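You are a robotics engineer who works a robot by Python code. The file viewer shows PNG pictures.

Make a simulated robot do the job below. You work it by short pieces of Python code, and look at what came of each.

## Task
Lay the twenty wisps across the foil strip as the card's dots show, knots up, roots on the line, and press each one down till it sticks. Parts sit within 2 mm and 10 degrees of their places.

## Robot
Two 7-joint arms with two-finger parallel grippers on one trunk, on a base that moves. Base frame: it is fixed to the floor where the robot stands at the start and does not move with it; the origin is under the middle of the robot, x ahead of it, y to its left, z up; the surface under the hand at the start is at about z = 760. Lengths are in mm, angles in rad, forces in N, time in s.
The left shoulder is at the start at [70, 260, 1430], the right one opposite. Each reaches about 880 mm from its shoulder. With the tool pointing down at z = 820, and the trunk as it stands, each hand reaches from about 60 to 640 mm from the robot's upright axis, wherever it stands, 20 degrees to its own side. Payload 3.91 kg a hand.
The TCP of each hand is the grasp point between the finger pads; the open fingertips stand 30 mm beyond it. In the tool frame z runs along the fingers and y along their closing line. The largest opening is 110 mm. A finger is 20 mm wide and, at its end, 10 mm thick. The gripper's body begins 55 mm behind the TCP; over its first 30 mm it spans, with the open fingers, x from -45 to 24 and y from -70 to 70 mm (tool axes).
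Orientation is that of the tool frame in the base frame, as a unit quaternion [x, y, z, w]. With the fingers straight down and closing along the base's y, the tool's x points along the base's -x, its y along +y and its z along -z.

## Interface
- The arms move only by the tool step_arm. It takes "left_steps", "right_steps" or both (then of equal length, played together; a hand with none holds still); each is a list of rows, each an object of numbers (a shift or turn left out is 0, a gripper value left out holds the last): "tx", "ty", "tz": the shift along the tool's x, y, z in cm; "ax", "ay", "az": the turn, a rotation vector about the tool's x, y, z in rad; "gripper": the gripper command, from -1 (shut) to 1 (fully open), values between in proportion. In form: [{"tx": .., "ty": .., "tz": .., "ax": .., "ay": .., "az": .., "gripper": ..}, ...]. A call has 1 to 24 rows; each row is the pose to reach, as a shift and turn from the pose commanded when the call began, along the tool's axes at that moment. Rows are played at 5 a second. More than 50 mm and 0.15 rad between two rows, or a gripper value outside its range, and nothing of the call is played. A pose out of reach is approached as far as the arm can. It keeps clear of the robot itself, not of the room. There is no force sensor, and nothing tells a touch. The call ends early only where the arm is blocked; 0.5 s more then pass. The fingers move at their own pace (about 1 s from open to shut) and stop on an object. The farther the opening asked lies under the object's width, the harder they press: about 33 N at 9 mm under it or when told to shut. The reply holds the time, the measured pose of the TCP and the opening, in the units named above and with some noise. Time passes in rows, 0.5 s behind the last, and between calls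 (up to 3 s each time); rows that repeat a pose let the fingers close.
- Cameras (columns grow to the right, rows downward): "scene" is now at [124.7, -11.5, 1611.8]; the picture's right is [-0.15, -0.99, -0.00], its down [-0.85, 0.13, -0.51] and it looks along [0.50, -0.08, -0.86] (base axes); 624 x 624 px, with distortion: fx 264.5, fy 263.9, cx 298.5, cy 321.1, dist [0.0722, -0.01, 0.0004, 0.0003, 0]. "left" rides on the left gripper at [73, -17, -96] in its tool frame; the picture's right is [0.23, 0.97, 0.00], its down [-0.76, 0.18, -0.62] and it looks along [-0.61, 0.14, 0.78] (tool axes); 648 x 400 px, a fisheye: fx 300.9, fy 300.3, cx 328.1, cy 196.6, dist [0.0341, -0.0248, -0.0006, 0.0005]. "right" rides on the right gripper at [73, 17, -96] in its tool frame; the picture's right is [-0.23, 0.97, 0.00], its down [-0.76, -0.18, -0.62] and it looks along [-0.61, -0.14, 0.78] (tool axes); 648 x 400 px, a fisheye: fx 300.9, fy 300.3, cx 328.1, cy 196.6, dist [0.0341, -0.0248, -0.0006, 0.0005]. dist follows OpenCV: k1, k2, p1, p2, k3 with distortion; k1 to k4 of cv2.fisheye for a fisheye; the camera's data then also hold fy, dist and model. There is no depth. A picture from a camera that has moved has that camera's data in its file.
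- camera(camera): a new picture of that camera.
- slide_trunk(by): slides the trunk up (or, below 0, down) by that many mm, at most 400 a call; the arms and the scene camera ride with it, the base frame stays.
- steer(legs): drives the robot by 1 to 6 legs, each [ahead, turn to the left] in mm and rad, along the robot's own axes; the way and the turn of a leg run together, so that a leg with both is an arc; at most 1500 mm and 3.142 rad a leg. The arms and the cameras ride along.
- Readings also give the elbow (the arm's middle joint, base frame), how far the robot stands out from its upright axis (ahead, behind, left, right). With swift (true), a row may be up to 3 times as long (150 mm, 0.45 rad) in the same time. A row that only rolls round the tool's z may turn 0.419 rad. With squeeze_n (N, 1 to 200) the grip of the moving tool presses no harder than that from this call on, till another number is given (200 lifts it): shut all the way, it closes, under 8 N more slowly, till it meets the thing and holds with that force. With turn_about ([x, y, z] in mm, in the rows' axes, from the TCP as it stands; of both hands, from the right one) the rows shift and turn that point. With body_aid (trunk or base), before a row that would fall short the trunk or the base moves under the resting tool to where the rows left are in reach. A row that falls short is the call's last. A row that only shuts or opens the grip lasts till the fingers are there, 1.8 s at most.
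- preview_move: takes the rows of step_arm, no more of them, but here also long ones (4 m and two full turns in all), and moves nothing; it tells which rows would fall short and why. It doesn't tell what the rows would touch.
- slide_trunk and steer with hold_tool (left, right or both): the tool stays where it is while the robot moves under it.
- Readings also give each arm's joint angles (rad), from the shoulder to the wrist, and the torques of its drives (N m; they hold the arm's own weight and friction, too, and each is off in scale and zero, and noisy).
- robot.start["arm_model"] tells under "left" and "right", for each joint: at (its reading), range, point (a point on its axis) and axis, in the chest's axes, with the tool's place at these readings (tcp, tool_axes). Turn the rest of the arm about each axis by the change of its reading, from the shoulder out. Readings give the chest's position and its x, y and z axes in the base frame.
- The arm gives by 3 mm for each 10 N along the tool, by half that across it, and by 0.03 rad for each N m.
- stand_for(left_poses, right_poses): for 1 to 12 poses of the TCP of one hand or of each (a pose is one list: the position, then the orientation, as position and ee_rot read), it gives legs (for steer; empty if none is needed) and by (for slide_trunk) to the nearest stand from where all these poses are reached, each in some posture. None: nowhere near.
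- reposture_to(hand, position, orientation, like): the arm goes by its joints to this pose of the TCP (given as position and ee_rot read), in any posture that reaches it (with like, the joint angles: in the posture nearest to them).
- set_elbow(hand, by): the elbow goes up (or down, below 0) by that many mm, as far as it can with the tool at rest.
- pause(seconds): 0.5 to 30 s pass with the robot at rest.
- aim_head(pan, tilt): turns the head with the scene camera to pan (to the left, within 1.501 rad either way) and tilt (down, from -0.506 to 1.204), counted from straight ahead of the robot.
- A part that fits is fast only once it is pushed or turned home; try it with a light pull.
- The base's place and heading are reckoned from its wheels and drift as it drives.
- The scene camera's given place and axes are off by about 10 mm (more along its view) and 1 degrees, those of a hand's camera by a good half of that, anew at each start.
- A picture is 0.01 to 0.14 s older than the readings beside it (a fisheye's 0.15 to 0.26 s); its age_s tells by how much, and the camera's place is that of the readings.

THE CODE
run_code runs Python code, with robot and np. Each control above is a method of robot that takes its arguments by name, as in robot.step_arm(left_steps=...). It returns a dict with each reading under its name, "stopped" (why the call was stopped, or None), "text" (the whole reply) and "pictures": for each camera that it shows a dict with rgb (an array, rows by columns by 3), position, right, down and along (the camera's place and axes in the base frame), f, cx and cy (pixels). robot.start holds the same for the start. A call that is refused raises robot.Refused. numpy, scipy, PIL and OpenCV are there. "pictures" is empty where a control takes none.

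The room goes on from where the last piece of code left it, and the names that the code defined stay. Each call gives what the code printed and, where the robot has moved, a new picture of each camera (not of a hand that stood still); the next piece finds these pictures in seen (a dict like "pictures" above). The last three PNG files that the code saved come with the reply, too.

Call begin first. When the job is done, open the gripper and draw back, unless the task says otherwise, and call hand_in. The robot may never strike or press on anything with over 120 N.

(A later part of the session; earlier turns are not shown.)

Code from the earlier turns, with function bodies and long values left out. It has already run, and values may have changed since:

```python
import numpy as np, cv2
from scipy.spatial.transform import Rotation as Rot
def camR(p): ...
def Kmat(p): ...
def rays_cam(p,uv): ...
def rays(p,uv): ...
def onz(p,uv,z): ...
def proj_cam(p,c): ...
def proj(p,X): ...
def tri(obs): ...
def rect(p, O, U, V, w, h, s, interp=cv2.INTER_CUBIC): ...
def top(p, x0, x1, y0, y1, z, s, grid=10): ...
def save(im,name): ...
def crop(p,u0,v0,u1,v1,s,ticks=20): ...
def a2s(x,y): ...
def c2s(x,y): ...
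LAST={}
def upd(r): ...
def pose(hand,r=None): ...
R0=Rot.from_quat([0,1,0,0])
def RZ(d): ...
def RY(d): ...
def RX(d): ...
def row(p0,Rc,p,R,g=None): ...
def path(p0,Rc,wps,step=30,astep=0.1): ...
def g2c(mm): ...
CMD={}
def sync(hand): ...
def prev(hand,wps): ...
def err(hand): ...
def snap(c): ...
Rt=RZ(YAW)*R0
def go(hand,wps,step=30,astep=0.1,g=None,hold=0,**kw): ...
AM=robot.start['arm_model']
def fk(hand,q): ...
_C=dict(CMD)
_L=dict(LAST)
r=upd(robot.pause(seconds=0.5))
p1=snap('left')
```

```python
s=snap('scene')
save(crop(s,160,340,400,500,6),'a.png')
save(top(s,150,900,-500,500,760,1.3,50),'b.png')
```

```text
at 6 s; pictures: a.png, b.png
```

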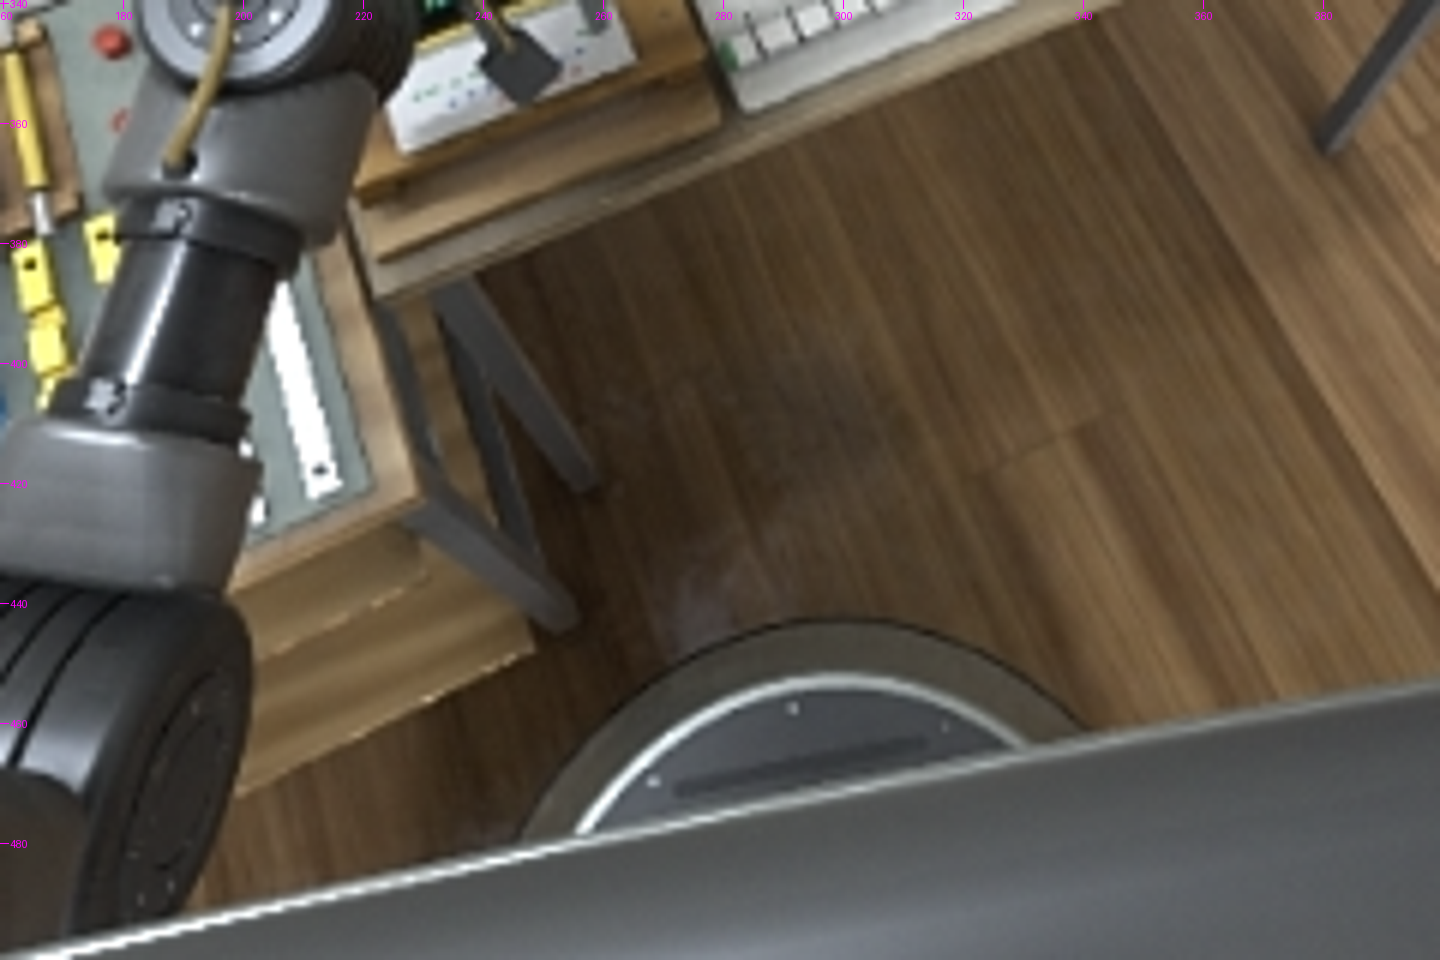

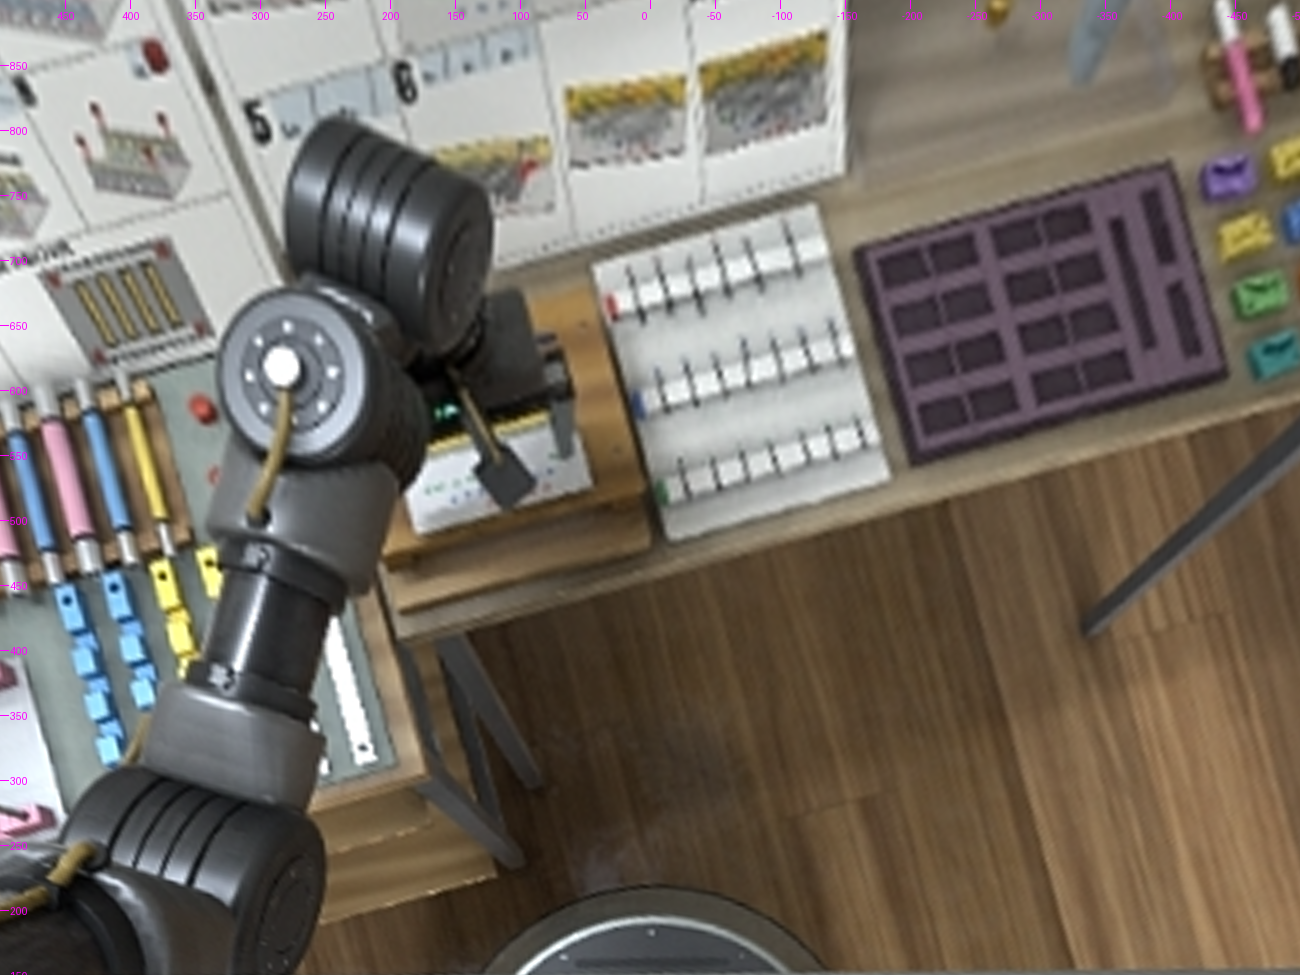

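```python
print(onz(s,(254,443),0),onz(s,(257,420),0),onz(s,(229,424),760),onz(s,(299,442),150),onz(s,(299,442),250))
print(prev('right',[([450,-250,1060],R0)]))
print(prev('left',[([470,130,950],R0)]))
```

```text
[[336.46140897 203.77626779   0.        ]] [[452.29927797 180.11840121   0.        ]] [[299.63948399 173.2906276  760.        ]] [[286.56494736 -38.3826517  150.        ]] [[275.45167372 -36.54376726 250.        ]]
every row is in reach
every row is in reach
at 6 s; pictures: scene
```

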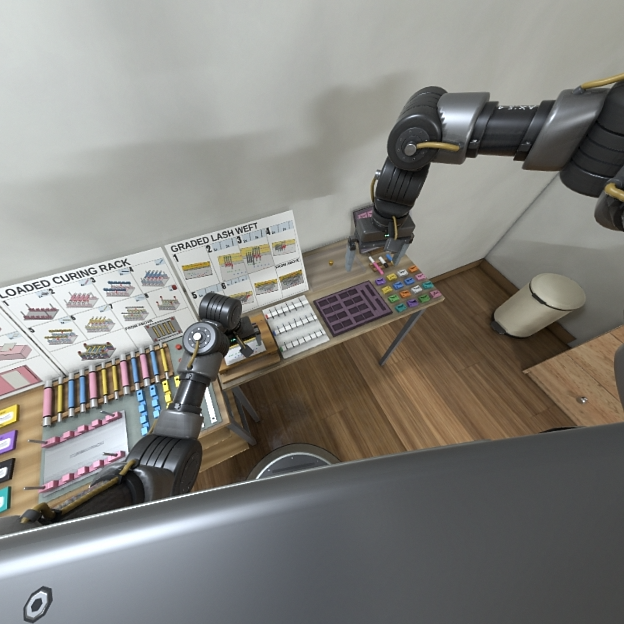

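```python
r=go('right',[([450,-250,1060],R0)])
r=go('left',[([470,130,950],R0)])
r=upd(robot.steer(legs=[[0,-0.55],[204,0],[0,0.55+np.radians(15.3)]]))
print(r['text'])
sync('left');sync('right')
```

```text
time_s: 13.8
left_position: [589.3, 143.1, 950.4]
left_ee_rot: [-0.134, 0.991, 0.001, -0.001]
left_opening: 110.1
left_joint angles: [0.211, -0.124, -0.195, 1.667, -0.237, -1.909, 0.445]
left_joint torques: [14.39, -4.35, -1.18, 6.18, -0.05, -0.03, 0.25]
left_elbow: [290.5, 141.5, 1068.3]
right_position: [672.7, -228.0, 1058.4]
right_ee_rot: [-0.131, 0.991, -0.001, -0.001]
right_opening: 110.0
right_joint angles: [1.552, 0.625, -1.958, 1.974, -1.208, -0.166, 2.892]
right_joint torques: [17.82, 0.23, 8.71, 2.06, 0.2, -0.03, 0.41]
right_elbow: [669.3, -447.1, 1410.5]
trunk travel left (down, up): [-941.0, -1.0]
robot x, y, heading: [169.3, -106.2, 0.262]
stands out: [520.0, 284.0, 323.0, 535.0]
chest position: [171.5, -106.3, 1430.4]
chest axes: [[0.9652, 0.2615, -0.0001], [-0.2615, 0.9652, 0.0008], [0.0003, -0.0007, 1.0]]
head pan, tilt: [-0.15, 1.035]
at 14 s; pictures: scene, right, left
```

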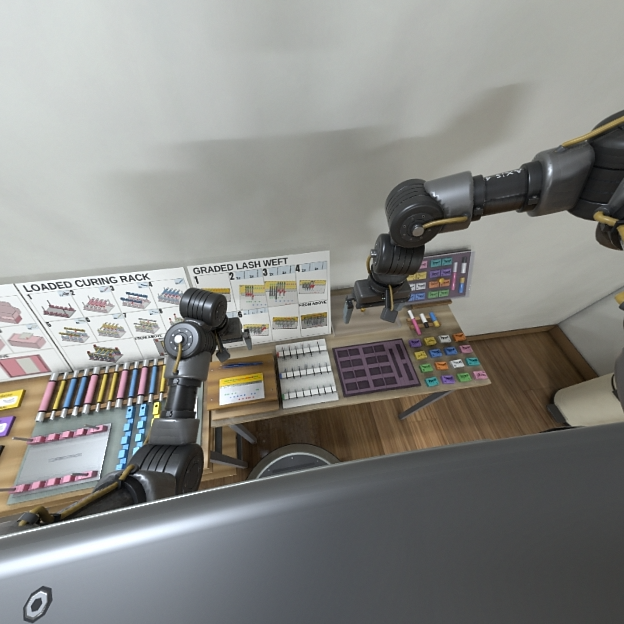

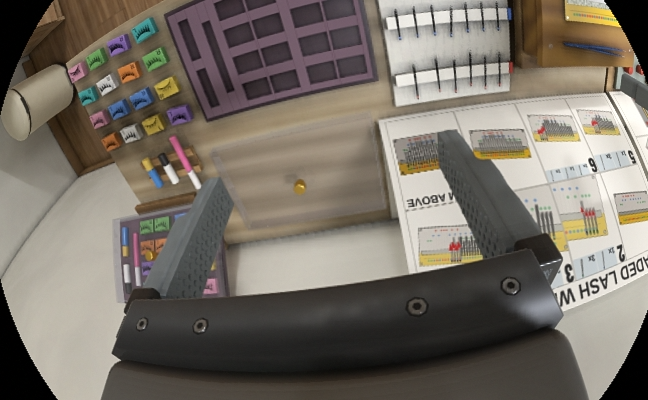

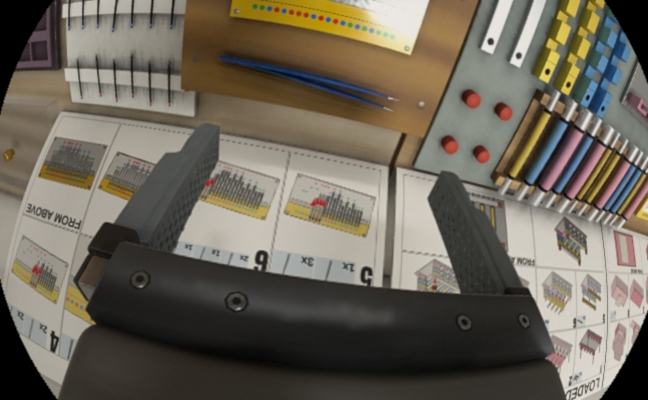

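```python
WO=np.array([171.5,-106.3,0]); WR=RZ(15.16)
def toW(p): return WR.inv().apply(np.array(p,float)-WO)
def fromW(p): return WR.apply(np.array(p,float))+WO
def pose(hand,r=None):
    r=r or LAST
    return toW(r[hand+'_position']),WR.inv()*Rot.from_quat(r[hand+'_ee_rot'])
def picW(p):
    p=dict(p); p['position']=toW(p['position'])
    for k in('right','down','along'): p[k]=WR.inv().apply(np.array(p[k],float))
    return p
def snap(c):
    r=robot.camera(camera=c); p=picW(r['pictures'][c]); p['cam']=c
    p['L']=dict(LAST)
    if c!='scene': p['tcp']=pose(c)
    return p
def repost(hand,p,R,like=None):
    kw={} if like is None else dict(like=[float(x) for x in like])
    r=upd(robot.reposture_to(hand=hand,position=[float(x) for x in fromW(p)],orientation=[float(x) for x in (WR*R).as_quat()],**kw))
    CMD[hand]=(np.array(p,float),R); print(err(hand),r['stopped']); return r
def wait(t=0.5): return upd(robot.pause(seconds=t))
sync('left');sync('right')
print(CMD['left'][0],CMD['right'][0],CMD['right'][1].as_quat())
s=snap('scene'); pr=snap('right'); pl=snap('left')
save(top(s,250,700,-300,300,760,2,50),'a.png')
save(crop(s,180,240,350,420,6),'b.png')
save(crop(pr,330,0,648,330,4),'c.png')
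```

```text
[468.48221062 131.45956918 950.4       ] [ 451.93146516 -248.53627662 1058.4       ] [ 8.68241891e-04  9.99998622e-01 -8.59676282e-04 -1.12359683e-03]
at 14 s; pictures: a.png, b.png, c.png
```

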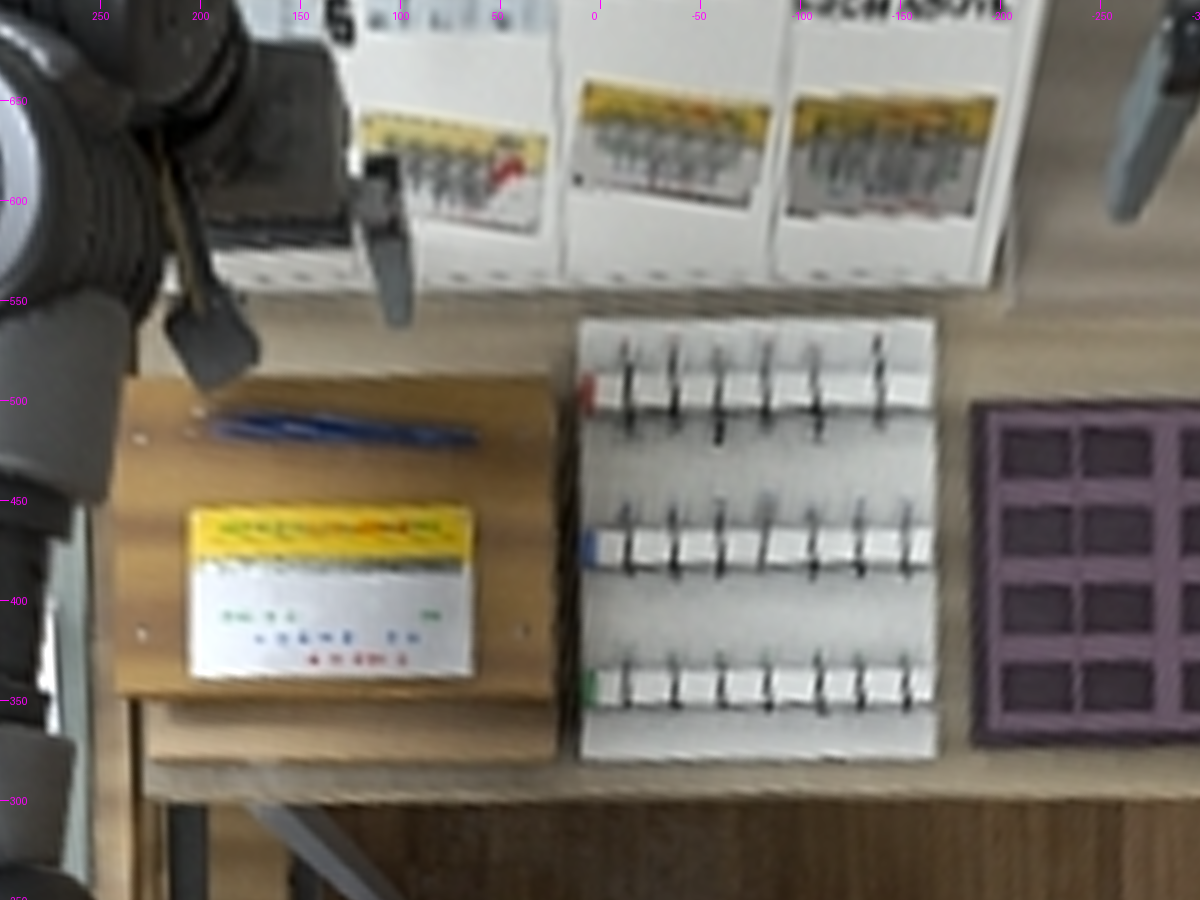

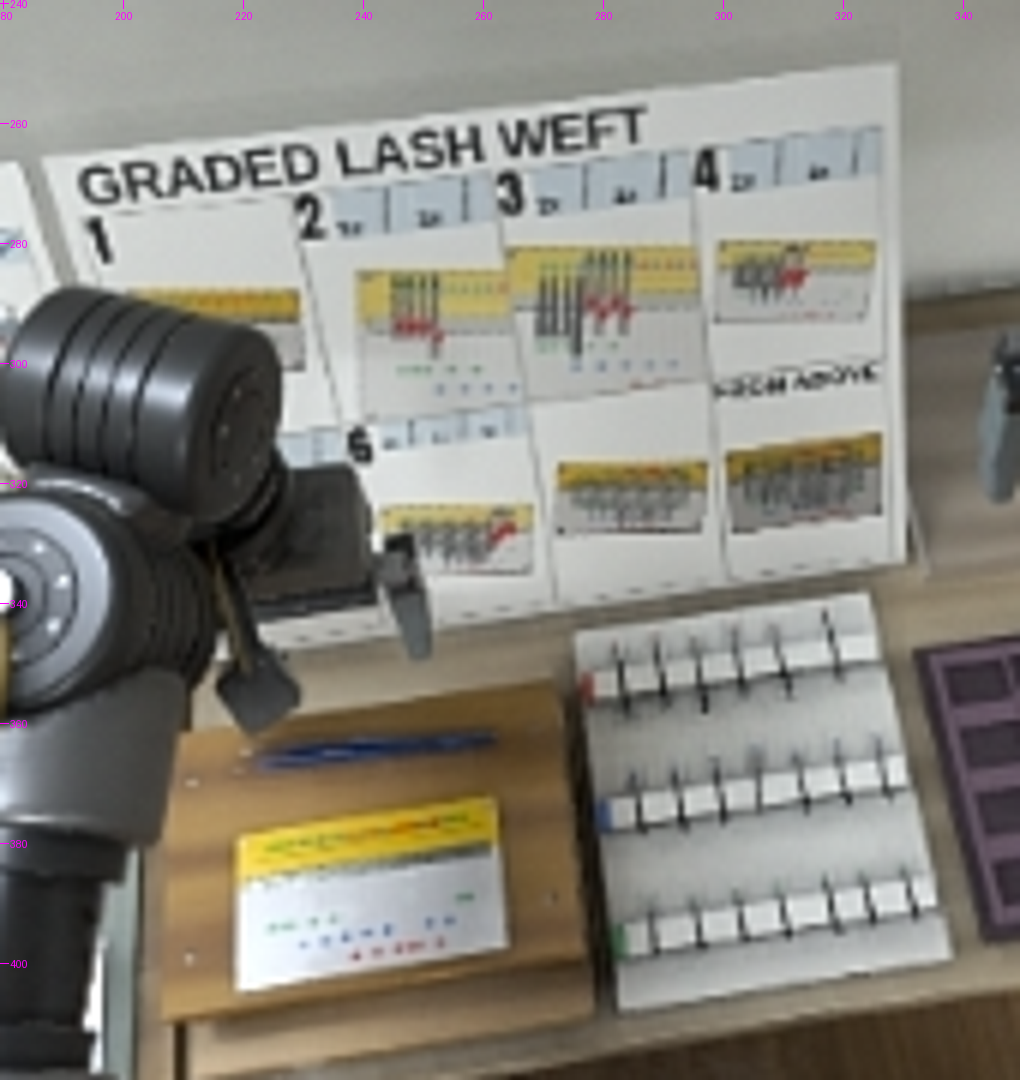

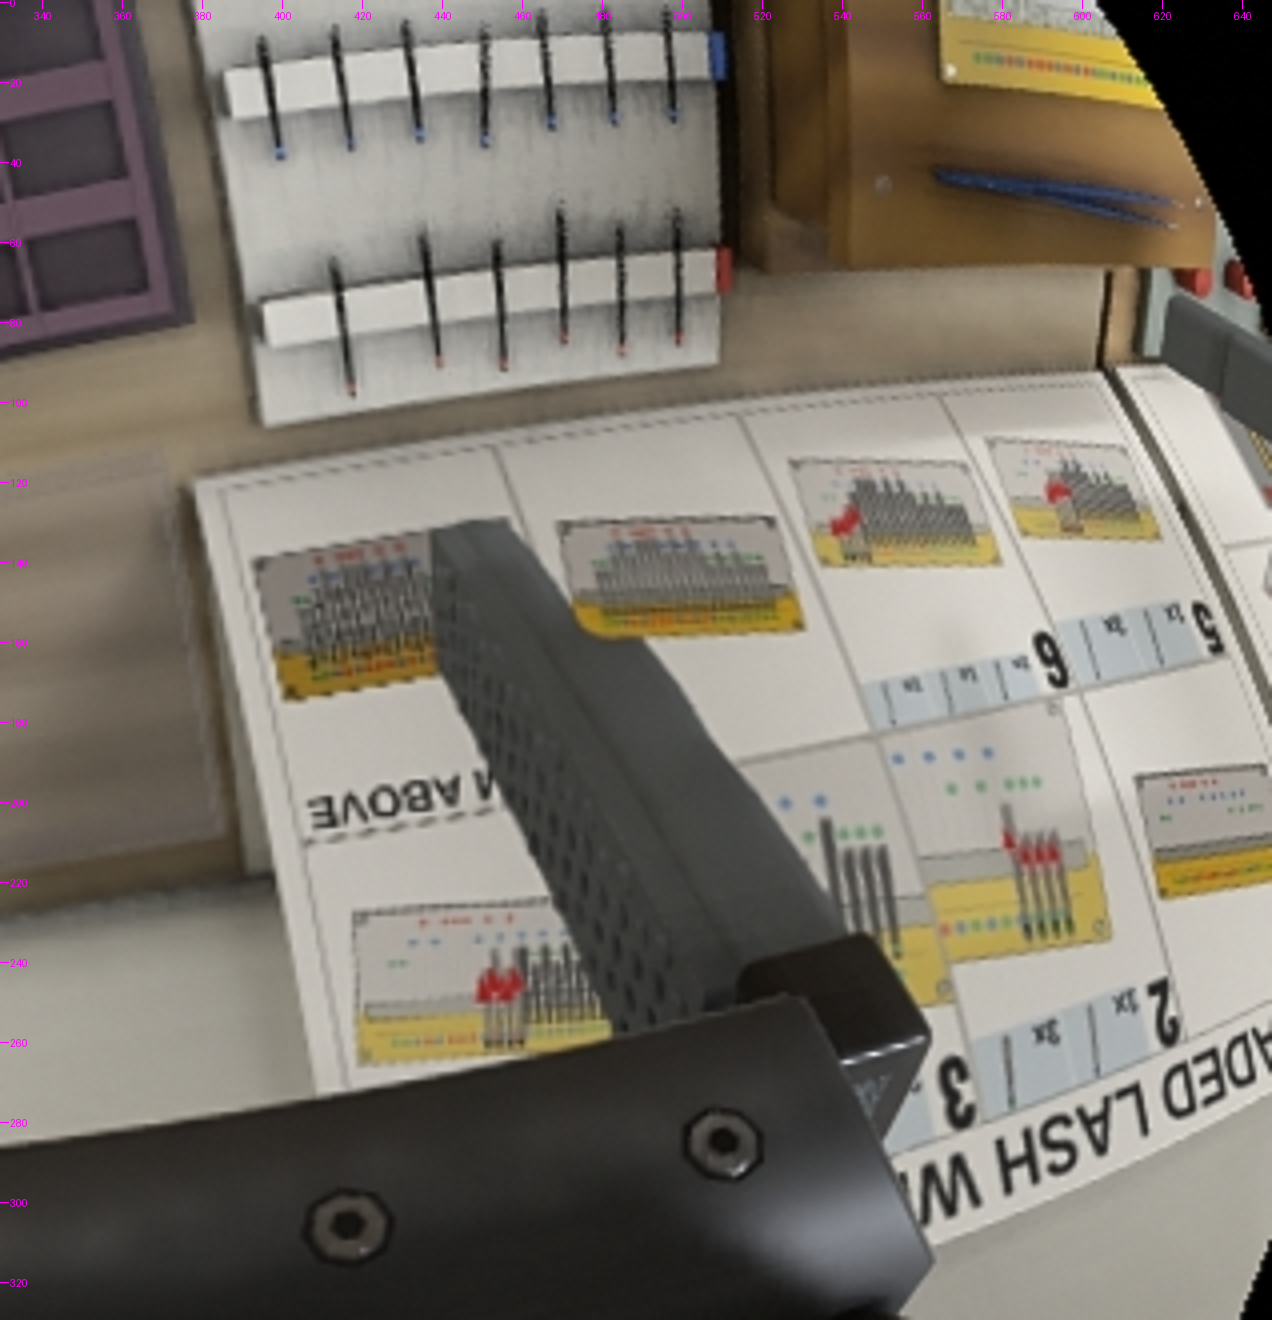

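```python
from scipy.optimize import least_squares
def ik(hand,p,R,q0,cz,w=0.02):
    m=AM[hand]; lo,hi=np.array(m['range']).T; mid=(lo+hi)/2; half=(hi-lo)/2
    pc=np.array(p,float)-[0,0,cz]; Rm=R.as_matrix()
    def f(q):
        t,M,_=fk(hand,q)
        return np.r_[(t-pc)/10,Rot.from_matrix(M@Rm.T).as_rotvec()*20,w*((q-mid)/half)**3*5]
    s=least_squares(f,np.clip(q0,lo+1e-3,hi-1e-3),bounds=(lo,hi))
    t,M,pts=fk(hand,s.x)
    return s.x,np.linalg.norm(t-pc),np.min(np.minimum(s.x-lo,hi-s.x)),pts[3]+[0,0,cz]
for cz in (1430,1350,1270,1190):
    print(cz)
    for p in [(350,-150,800),(500,-150,800),(500,-10,800),(350,-10,890),(385,70,862),(385,175,862),(385,175,900)]:
        q,e,mg,el=ik('right',p,R0,np.array([0.8,0.3,-1.0,1.5,-0.7,-1.0,1.5]),cz)
        print('  ',p,q.round(2),round(e,1),round(mg,2),el.round(0))
```

```text
1430
   (350, -150, 800) [ 0.54  0.38 -1.29  1.44 -1.15 -0.87  2.29] 0.0 0.32 [ 265. -374. 1125.]
   (500, -150, 800) [ 0.48  0.09 -0.5   0.91 -0.86 -1.17  1.24] 0.0 0.5 [ 269. -281. 1108.]
   (500, -10, 800) [ 0.6  -0.17 -0.69  0.6  -0.6  -1.11  1.21] 0.0 0.23 [ 298. -177. 1139.]
   (350, -10, 890) [ 0.11 -0.03 -0.87  1.65  0.38 -1.75  0.49] 0.0 0.25 [ 132. -225. 1057.]
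   (385, 70, 862) [ 0.25 -0.22 -0.71  1.24 -0.43 -1.57  1.17] 0.0 0.18 [ 183. -157. 1082.]
   (385, 175, 862) [ 0.45 -0.4  -0.89  0.84 -0.53 -1.35  1.48] 6.4 0.0 [ 234.  -90. 1133.]
   (385, 175, 900) [ 0.37 -0.4  -0.83  1.03 -0.4  -1.53  1.3 ] 5.9 0.0 [ 213.  -91. 1122.]
1350
   (350, -150, 800) [ 0.97  0.39 -1.81  1.76 -1.19 -0.63  2.89] 0.0 0.12 [ 364. -376. 1141.]
   (500, -150, 800) [ 1.04  0.28 -1.65  1.21 -1.16 -0.39  2.43] 0.0 0.3 [ 389. -335. 1159.]
   (500, -10, 800) [ 0.5  -0.17 -0.42  1.   -0.88 -1.49  1.32] 0.0 0.23 [ 273. -183. 1039.]
   (350, -10, 890) [ 0.18 -0.02 -0.89  1.86  0.3  -2.01  0.61] 0.0 0.0 [ 156. -229.  982.]
   (385, 70, 862) [ 0.28 -0.2  -0.93  1.5   0.39 -1.84  0.56] 0.0 0.16 [ 187. -159. 1003.]
   (385, 175, 862) [ 0.89 -0.4  -1.37  0.89 -1.4  -0.77  2.7 ] 9.1 0.0 [ 334.  -84. 1142.]
   (385, 175, 900) [ 1.03 -0.4  -1.5   1.01 -1.46 -0.57  2.91] 9.2 0.0 [ 358.  -84. 1178.]
1270
   (350, -150, 800) [ 0.99  0.46 -1.58  1.97 -1.47 -0.56  3.  ] 8.1 0.0 [ 364. -399. 1075.]
   (500, -150, 800) [ 1.29  0.32 -1.85  1.48 -1.18 -0.23  2.73] 0.0 0.27 [ 422. -350. 1159.]
   (500, -10, 800) [ 0.43 -0.19 -0.64  1.36  0.44 -1.83  0.23] 0.0 0.17 [ 244. -171.  945.]
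   (350, -10, 890) [ 0.09 -0.08 -0.72  2.07 -0.   -2.01  0.73] 25.0 0.0 [ 126. -209.  898.]
   (385, 70, 862) [ 0.25 -0.26 -0.78  1.7   0.   -2.01  0.81] 8.4 0.0 [ 182. -143.  927.]
   (385, 175, 862) [ 1.16 -0.4  -1.56  1.09 -1.47 -0.39  3.  ] 8.7 0.0 [ 378.  -84. 1136.]
   (385, 175, 900) [ 1.26 -0.4  -1.57  1.13 -1.47 -0.25  3.  ] 14.4 0.0 [ 390.  -84. 1168.]
1190
   (350, -150, 800) [ 1.15  0.53 -1.55  2.12 -1.47 -0.33  3.  ] 22.5 0.0 [ 383. -425. 1052.]
   (500, -150, 800) [ 1.52  0.33 -1.95  1.68 -1.18 -0.09  2.91] 0.0 0.09 [ 436. -355. 1159.]
   (500, -10, 800) [ 0.43 -0.24 -0.47  1.56  0.   -2.01  0.53] 7.1 0.0 [ 247. -157.  870.]
   (350, -10, 890) [ 0.1  -0.09 -0.72  2.24 -0.   -2.01  0.73] 48.3 0.0 [ 129. -206.  819.]
   (385, 70, 862) [ 1.43 -0.18 -1.65  1.43 -1.47  0.01  3.  ] 32.1 0.0 [ 432. -162. 1136.]
   (385, 175, 862) [ 1.38 -0.4  -1.58  1.16 -1.47 -0.1   3.  ] 20.4 0.0 [ 400.  -84. 1126.]
   (385, 175, 900) [ 1.49 -0.4  -1.59  1.18 -1.47  0.03  3.  ] 24.4 0.0 [ 405.  -84. 1162.]
at 14 s; pictures: none, as the robot has not moved
```

```python
for hd in (15,25):
  for cz in (1430,1380):
    print(hd,cz)
    for p in [(350,-150,800),(500,-150,800),(500,-10,800),(350,-10,800),(350,-150,900),(350,-10,900),(385,70,862),(385,175,862),(385,175,900)]:
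        q,e,mg,el=ik('right',RZ(-hd).apply(p),RZ(-hd)*R0,np.array([0.3,0.1,-0.7,1.5,-0.3,-1.5,0.8]),cz)
        print('  ',p,q.round(2),round(e,1),round(mg,2),el.round(0))
```

```text
15 1430
   (350, -150, 800) [-0.22  0.11 -0.04  1.69 -0.75 -1.43  1.07] 0.0 0.51 [  19. -300. 1056.]
   (500, -150, 800) [ 0.18  0.15 -0.01  1.26 -0.84 -1.37  1.08] 0.0 0.55 [ 166. -317. 1067.]
   (500, -10, 800) [ 0.4   0.08 -0.45  1.01 -0.84 -1.25  1.47] 0.0 0.48 [ 244. -275. 1093.]
   (350, -10, 800) [ 0.    0.08 -0.49  1.51 -0.63 -1.45  1.38] 0.0 0.48 [  99. -274. 1052.]
   (350, -150, 900) [-0.22  0.23 -0.43  2.05  0.57 -1.79  0.17] 0.0 0.22 [  16. -335. 1062.]
   (350, -10, 900) [ 0.01  0.12 -0.75  1.87  0.42 -1.81  0.6 ] 0.0 0.2 [  95. -286. 1052.]
   (385, 70, 862) [ 0.12 -0.07 -0.69  1.5   0.26 -1.65  0.69] 0.0 0.33 [ 139. -212. 1060.]
   (385, 175, 862) [ 0.36 -0.24 -0.65  1.1  -0.62 -1.51  1.58] 0.0 0.16 [ 219. -151. 1098.]
   (385, 175, 900) [ 0.28 -0.26 -0.74  1.3   0.07 -1.67  0.97] 0.0 0.15 [ 191. -144. 1090.]
15 1380
   (350, -150, 800) [-0.25  0.12 -0.33  1.89  0.61 -1.62  0.  ] 0.0 0.39 [   5. -295. 1008.]
   (500, -150, 800) [ 0.1   0.01 -0.08  1.51  0.46 -1.62 -0.12] 0.0 0.39 [ 140. -263. 1007.]
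   (500, -10, 800) [ 0.28 -0.04 -0.17  1.27 -0.73 -1.55  1.17] 0.0 0.36 [ 204. -240. 1026.]
   (350, -10, 800) [-0.04  0.07 -0.68  1.71  0.43 -1.64  0.52] 0.0 0.37 [  79. -267. 1001.]
   (350, -150, 900) [-0.17  0.32 -0.49  2.2   0.55 -1.95  0.29] 0.0 0.06 [  36. -365. 1017.]
   (350, -10, 900) [ 0.06  0.15 -0.77  2.01  0.38 -1.97  0.68] 0.0 0.04 [ 113. -294. 1004.]
   (385, 70, 862) [ 0.17 -0.03 -0.79  1.65  0.42 -1.82  0.63] 0.0 0.19 [ 156. -225. 1012.]
   (385, 175, 862) [ 0.29 -0.25 -0.78  1.33  0.2  -1.71  0.87] 0.0 0.15 [ 193. -144. 1040.]
   (385, 175, 900) [ 0.33 -0.24 -0.86  1.42  0.4  -1.83  0.76] 0.0 0.16 [ 206. -148. 1044.]
25 1430
   (350, -150, 800) [-0.34  0.11  0.14  1.77 -0.84 -1.38  1.17] 0.0 0.51 [ -27. -304. 1066.]
   (500, -150, 800) [ 0.02  0.12  0.29  1.41 -0.82 -1.42  0.96] 0.0 0.52 [ 107. -314. 1056.]
   (500, -10, 800) [ 0.21  0.12 -0.16  1.24 -0.81 -1.37  1.37] 0.0 0.52 [ 179. -301. 1069.]
   (350, -10, 800) [-0.12  0.11 -0.33  1.63 -0.6  -1.45  1.38] 0.0 0.52 [  52. -293. 1052.]
   (350, -150, 900) [-0.37  0.24 -0.29  2.14  0.68 -1.75  0.12] 0.0 0.26 [ -38. -342. 1075.]
   (350, -10, 900) [-0.1   0.21 -0.65  1.98  0.47 -1.8   0.65] 0.0 0.21 [  57. -319. 1055.]
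   (385, 70, 862) [ 0.05  0.02 -0.62  1.64  0.44 -1.67  0.62] 0.0 0.33 [ 112. -250. 1053.]
   (385, 175, 862) [ 0.21 -0.15 -0.59  1.35 -0.11 -1.61  1.15] 0.0 0.25 [ 173. -187. 1072.]
   (385, 175, 900) [ 0.23 -0.13 -0.73  1.46  0.38 -1.73  0.8 ] 0.0 0.27 [ 179. -189. 1073.]
25 1380
   (350, -150, 800) [-0.38  0.07 -0.15  1.97  0.71 -1.58 -0.11] 0.0 0.42 [ -42. -282. 1018.]
   (500, -150, 800) [-0.01  0.04  0.09  1.64  0.57 -1.64 -0.23] 0.0 0.37 [  97. -277. 1002.]
   (500, -10, 800) [ 0.12 -0.01 -0.2   1.5   0.38 -1.62  0.25] 0.0 0.39 [ 144. -251. 1008.]
   (350, -10, 800) [-0.14  0.13 -0.58  1.82  0.51 -1.64  0.52] 0.0 0.37 [  42. -293. 1003.]
   (350, -150, 900) [-0.32  0.4  -0.41  2.3   0.7  -1.9   0.29] 0.0 0.1 [ -16. -396. 1036.]
   (350, -10, 900) [-0.04  0.25 -0.69  2.13  0.44 -1.97  0.74] 0.0 0.04 [  78. -334. 1008.]
   (385, 70, 862) [ 0.09  0.07 -0.68  1.79  0.43 -1.84  0.7 ] 0.0 0.17 [ 127. -267. 1005.]
   (385, 175, 862) [ 0.25 -0.12 -0.76  1.49  0.41 -1.77  0.79] 0.0 0.23 [ 183. -192. 1024.]
   (385, 175, 900) [ 0.29 -0.1  -0.8   1.59  0.43 -1.9   0.82] 0.0 0.11 [ 196. -199. 1027.]
at 14 s; pictures: none, as the robot has not moved
```

```python
print(prev('right',[([420,-290,930],R0),([420,-290,880],R0)]))
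r=go('right',[([420,-290,930],R0),([420,-290,880],R0)])
print(r['right_joint angles'],r['right_elbow'])
r=upd(robot.set_elbow(hand='right',by=-300)); print(r['text'])
print(err('right'))
```

```text
every row is in reach
[1.187, 0.641, -2.065, 1.651, -0.862, -0.356, 2.529] [642.4, -459.4, 1296.2]
time_s: 17.6
left_position: [589.2, 143.5, 950.3]
left_ee_rot: [-0.134, 0.991, 0.001, -0.001]
left_opening: 110.1
left_joint angles: [0.211, -0.122, -0.195, 1.667, -0.237, -1.908, 0.445]
left_joint torques: [14.38, -6.36, -2.09, 7.07, -0.05, 0.14, 0.16]
left_elbow: [287.4, 142.9, 1069.9]
right_position: [654.1, -276.0, 881.2]
right_ee_rot: [-0.131, 0.991, 0.0, -0.001]
right_opening: 110.0
right_joint angles: [0.578, 0.632, -0.944, 1.543, -1.438, -0.737, 2.176]
right_joint torques: [14.02, 6.12, 6.95, 4.95, 0.14, -0.01, 0.53]
right_elbow: [544.0, -483.8, 1172.9]
right hand out of reach, approached as far as the arm can: row 1
trunk travel left (down, up): [-941.0, -1.0]
robot x, y, heading: [169.2, -106.2, 0.26]
stands out: [520.0, 284.0, 323.0, 547.0]
chest position: [170.9, -105.7, 1431.2]
chest axes: [[0.9654, 0.2608, 0.0001], [-0.2608, 0.9654, 0.0002], [0.0, -0.0002, 1.0]]
head pan, tilt: [-0.15, 1.035]
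(array([ 1.43, -0.  ,  1.2 ]), array([ 0.02,  0.11, -0.1 ]))
at 18 s; pictures: scene, right
```

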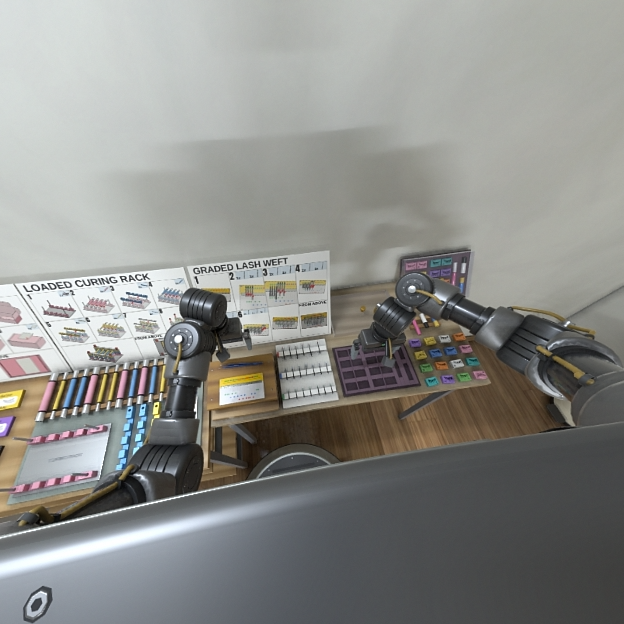

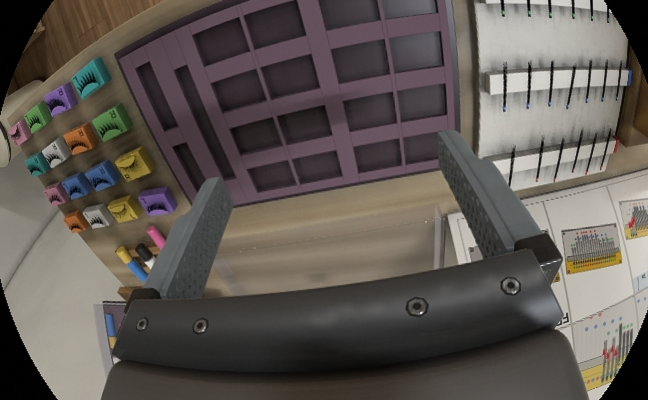

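```python
sync('right')
r=go('right',[([470,-290,880],RY(-25)*R0)])
print(r['right_joint angles'],r['right_elbow'])
r=upd(robot.set_elbow(hand='right',by=-200)); print(r['right_joint angles'],r['right_elbow'])
print(err('right'))
```

```text
[0.435, 0.756, -1.03, 1.712, -0.634, -0.932, 1.693] [501.6, -532.4, 1172.2]
[-0.047, 0.159, 0.017, 1.726, -0.442, -1.208, 0.476] [333.7, -393.2, 1055.1]
(array([-2.36,  0.01,  0.5 ]), array([ 0.2 , -0.07, -0.17]))
at 21 s; pictures: scene, right
```

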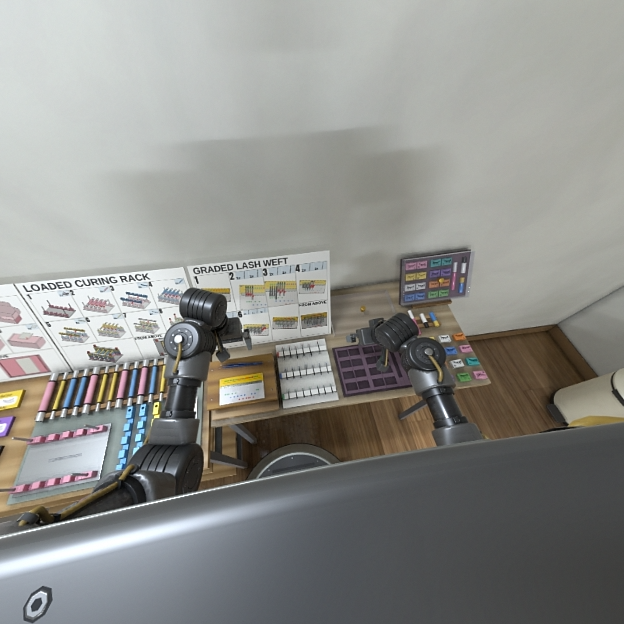

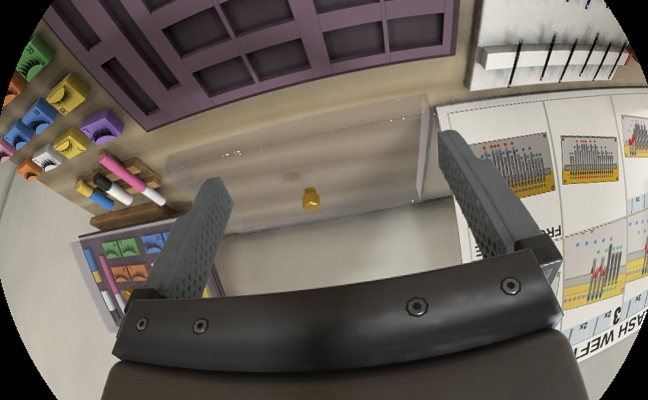

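```python
r=go('right',[([380,-290,900],RY(-10)*R0)])
r=go('left',[([440,150,940],R0)])
r=upd(robot.steer(legs=[[0,np.radians(18)]]))
r=wait(1)
print(r['text'])
sync('left');sync('right')
print(CMD['left'][0],CMD['right'][0])
for wp in [([470,-120,880],RY(-30)*R0),([470,0,930],RY(-30)*R0),([470,60,930],RY(-40)*R0)]: print(prev('right',[wp]))
```

```text
time_s: 26.5
left_position: [459.7, 260.7, 940.5]
left_ee_rot: [-0.286, 0.958, 0.001, 0.0]
left_opening: 110.1
left_joint angles: [0.124, -0.101, -0.169, 1.756, -0.243, -1.906, 0.414]
left_joint torques: [12.87, -5.11, -2.16, 5.65, 0.1, 0.05, 0.0]
left_elbow: [175.2, 157.1, 1062.1]
right_position: [647.6, -141.8, 900.3]
right_ee_rot: [-0.284, 0.954, 0.029, 0.086]
right_opening: 110.0
right_joint angles: [-0.089, -0.183, 0.459, 1.93, -0.768, -1.623, 0.276]
right_joint torques: [5.23, -0.69, 1.03, 7.29, 0.16, 0.12, 0.45]
right_elbow: [338.5, -241.5, 1056.3]
trunk travel left (down, up): [-941.0, -1.0]
robot x, y, heading: [177.5, -102.7, 0.576]
stands out: [491.0, 284.0, 323.0, 362.0]
chest position: [171.2, -105.4, 1430.1]
chest axes: [[0.8378, 0.5459, -0.0001], [-0.5459, 0.8378, 0.0001], [0.0001, 0.0, 1.0]]
head pan, tilt: [-0.15, 1.035]
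[374.14659287 278.85940372 940.5       ] [ 450.2475907  -158.77206011  900.3       ]
every row is in reach
every row is in reach
every row is in reach
at 26 s; pictures: scene, right, left
```

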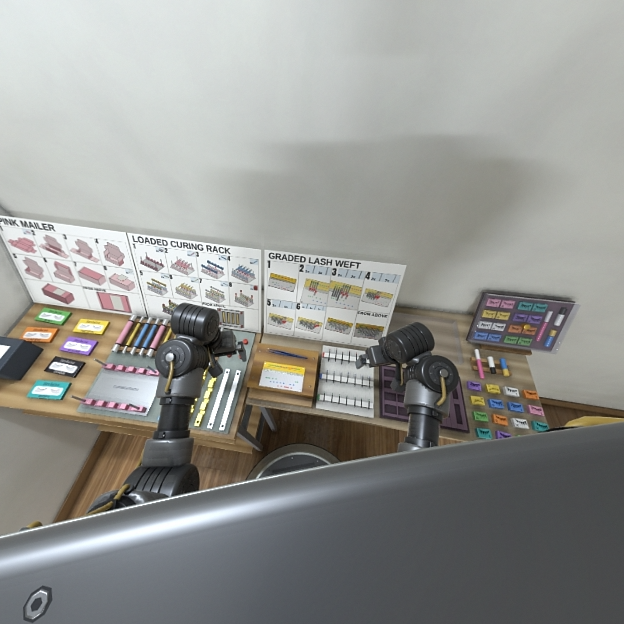

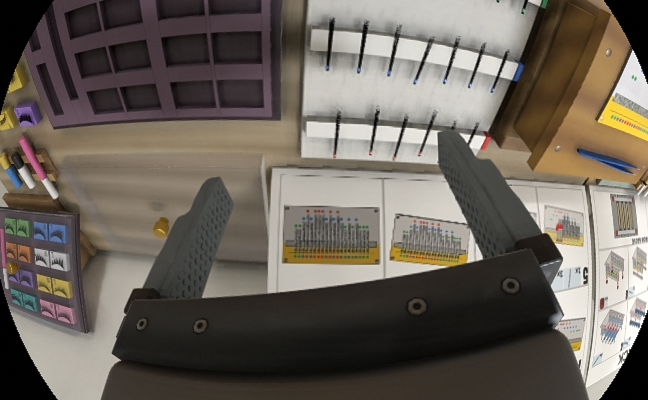

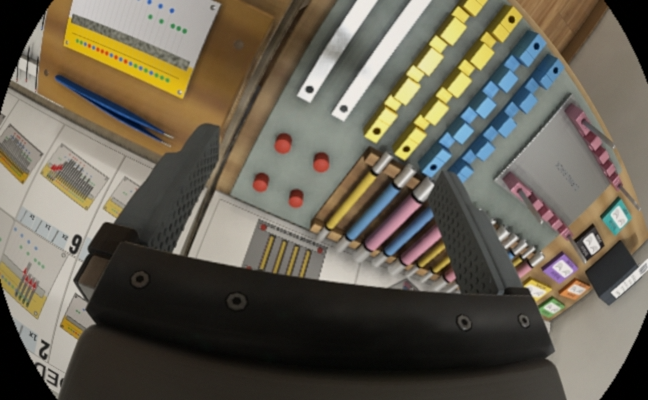

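```python
def flip(p): return p['rgb'][::-1,::-1].copy()
r=go('right',[([470,-135,880],RY(-25)*R0),([515,-135,850],RY(-25)*R0)]); wait()
b1=snap('right'); save(crop(flip(b1),150,100,500,330,4,0),'a.png')
r=go('right',[([490,-135,900],RY(-25)*R0),([500,70,950],RY(-35)*R0),([535,70,955],RY(-35)*R0)]); wait()
b2=snap('right'); save(crop(flip(b2),100,80,560,400,3,0),'b.png')
print(err('right'),LAST['right_joint angles'])
```

```text
(array([ 0.14,  0.82, -0.3 ]), array([-0.22,  0.02,  0.08])) [0.543, 0.276, -1.168, 1.639, 0.075, -1.536, 1.361]
at 33 s; pictures: scene, right, a.png, b.png
```

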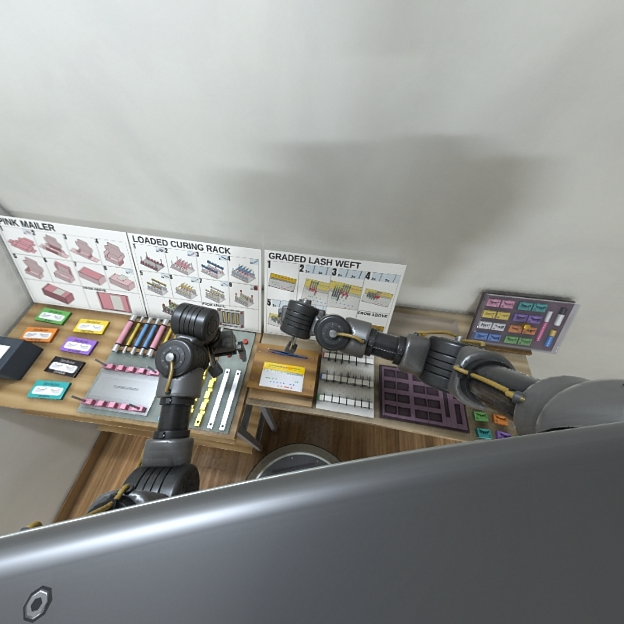

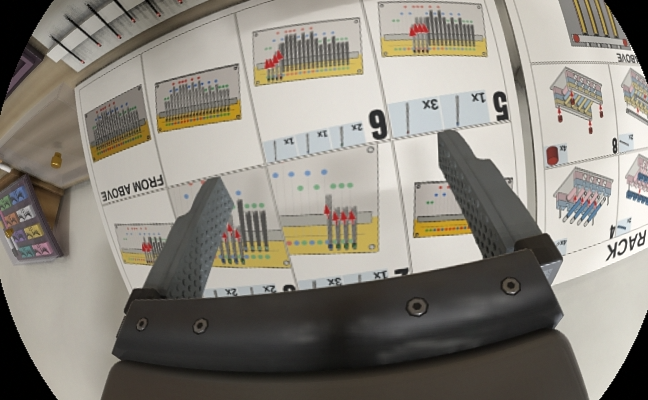

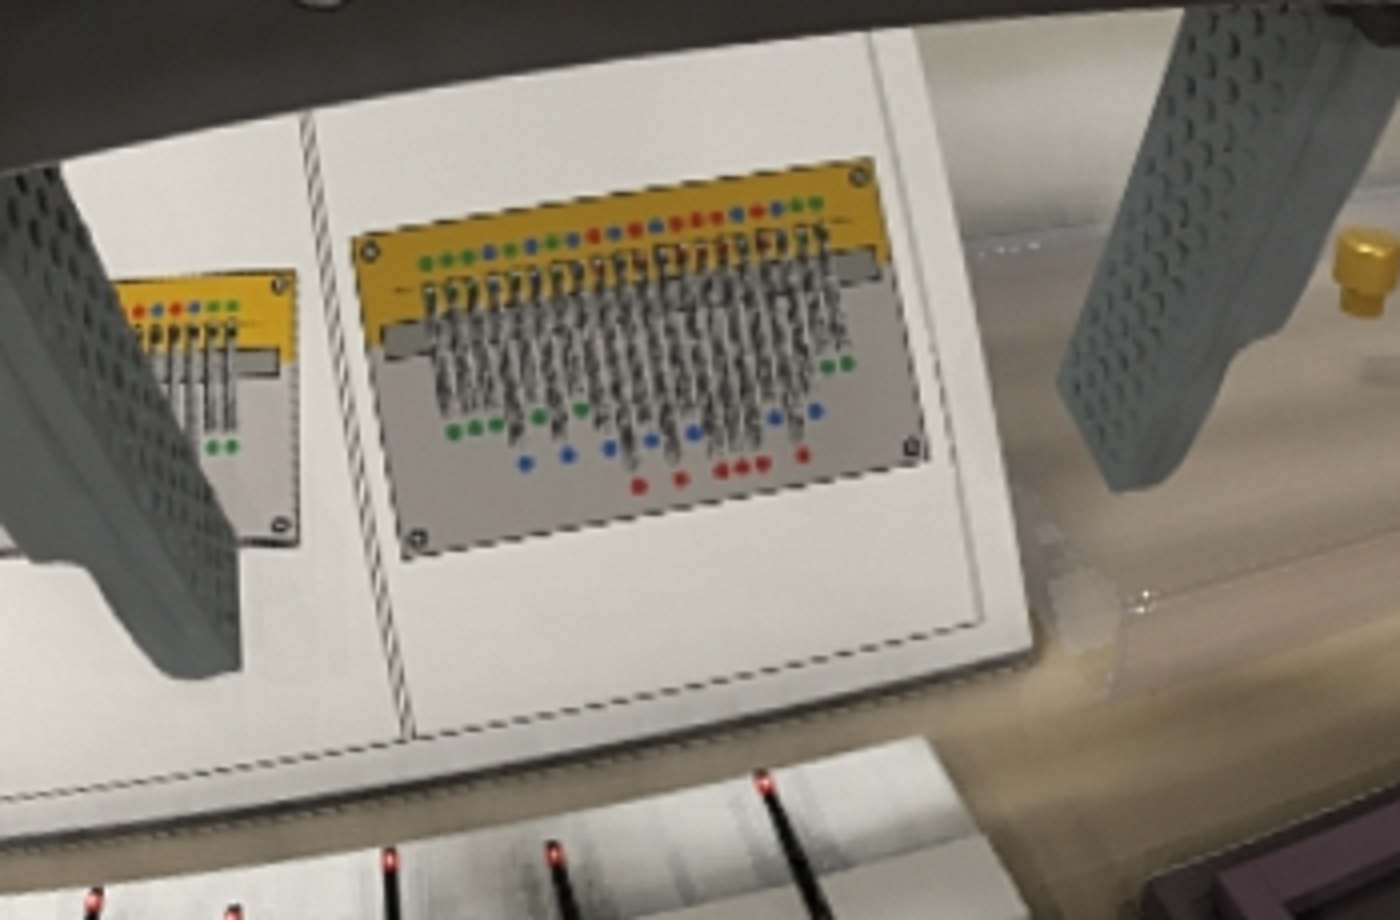

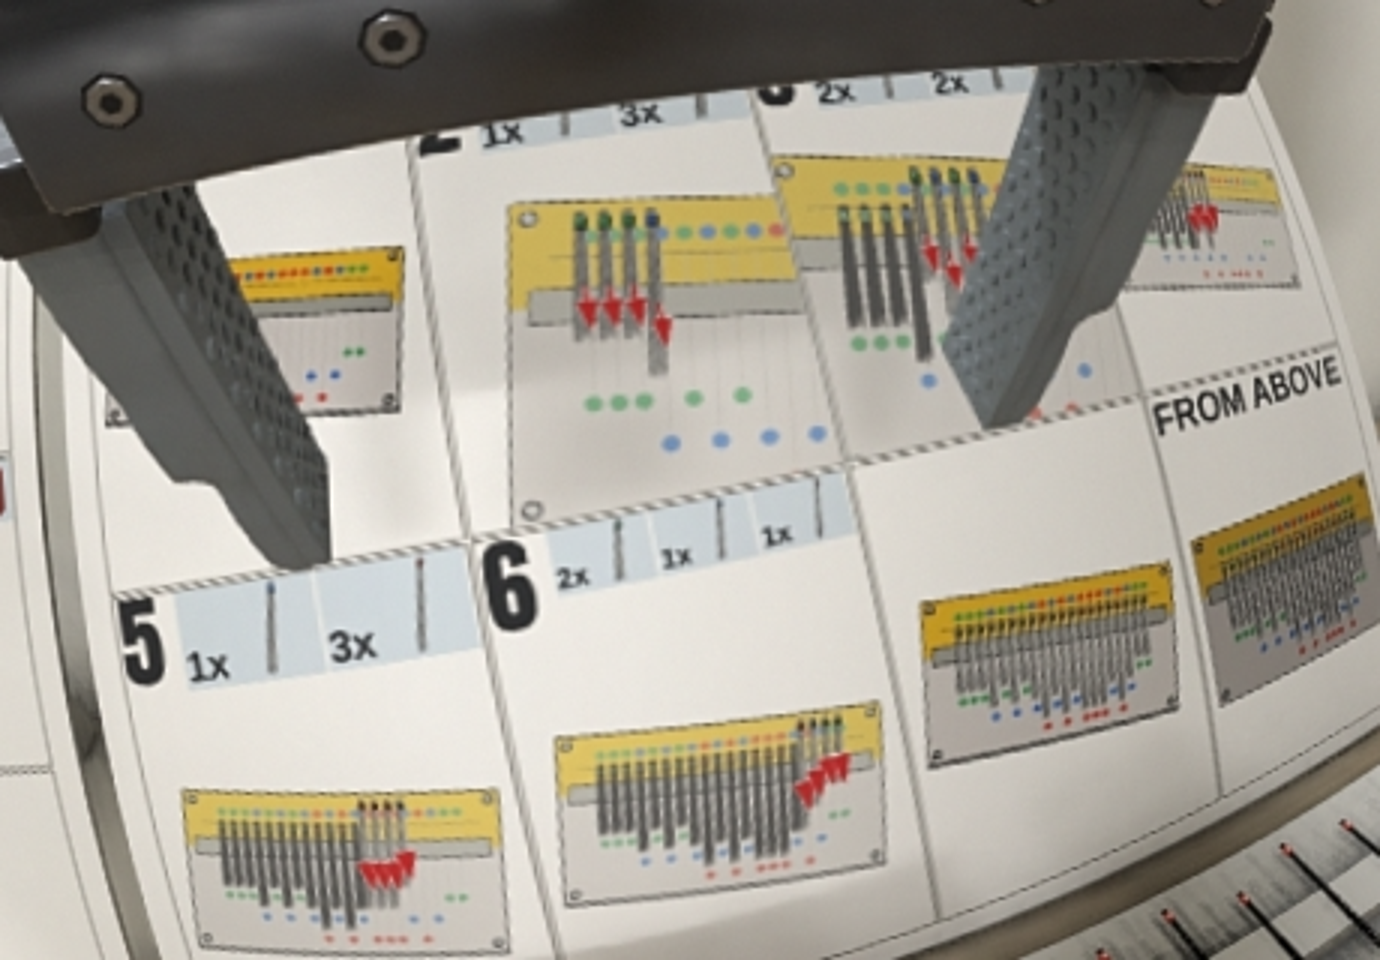

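```python
r=go('right',[([480,40,930],RY(-20)*R0),([400,-90,890],R0),([380,-90,835],R0)]); wait()
t1=snap('right'); save(crop(flip(t1),150,120,500,400,4,0),'a.png')
print(err('right'),LAST['right_joint angles'])
print(prev('right',[([400,-130,835],RZ(60)*R0),([420,-130,835],RZ(80)*R0)]))
print(prev('right',[([400,-130,835],RZ(-60)*R0)]))
```

```text
(array([ 0.08, -1.17, -0.7 ]), array([ 0.02,  0.11, -0.21])) [-0.188, 0.037, -0.183, 1.772, -0.082, -1.58, 0.586]
every row is in reach
every row is in reach
at 36 s; pictures: scene, right, a.png
```

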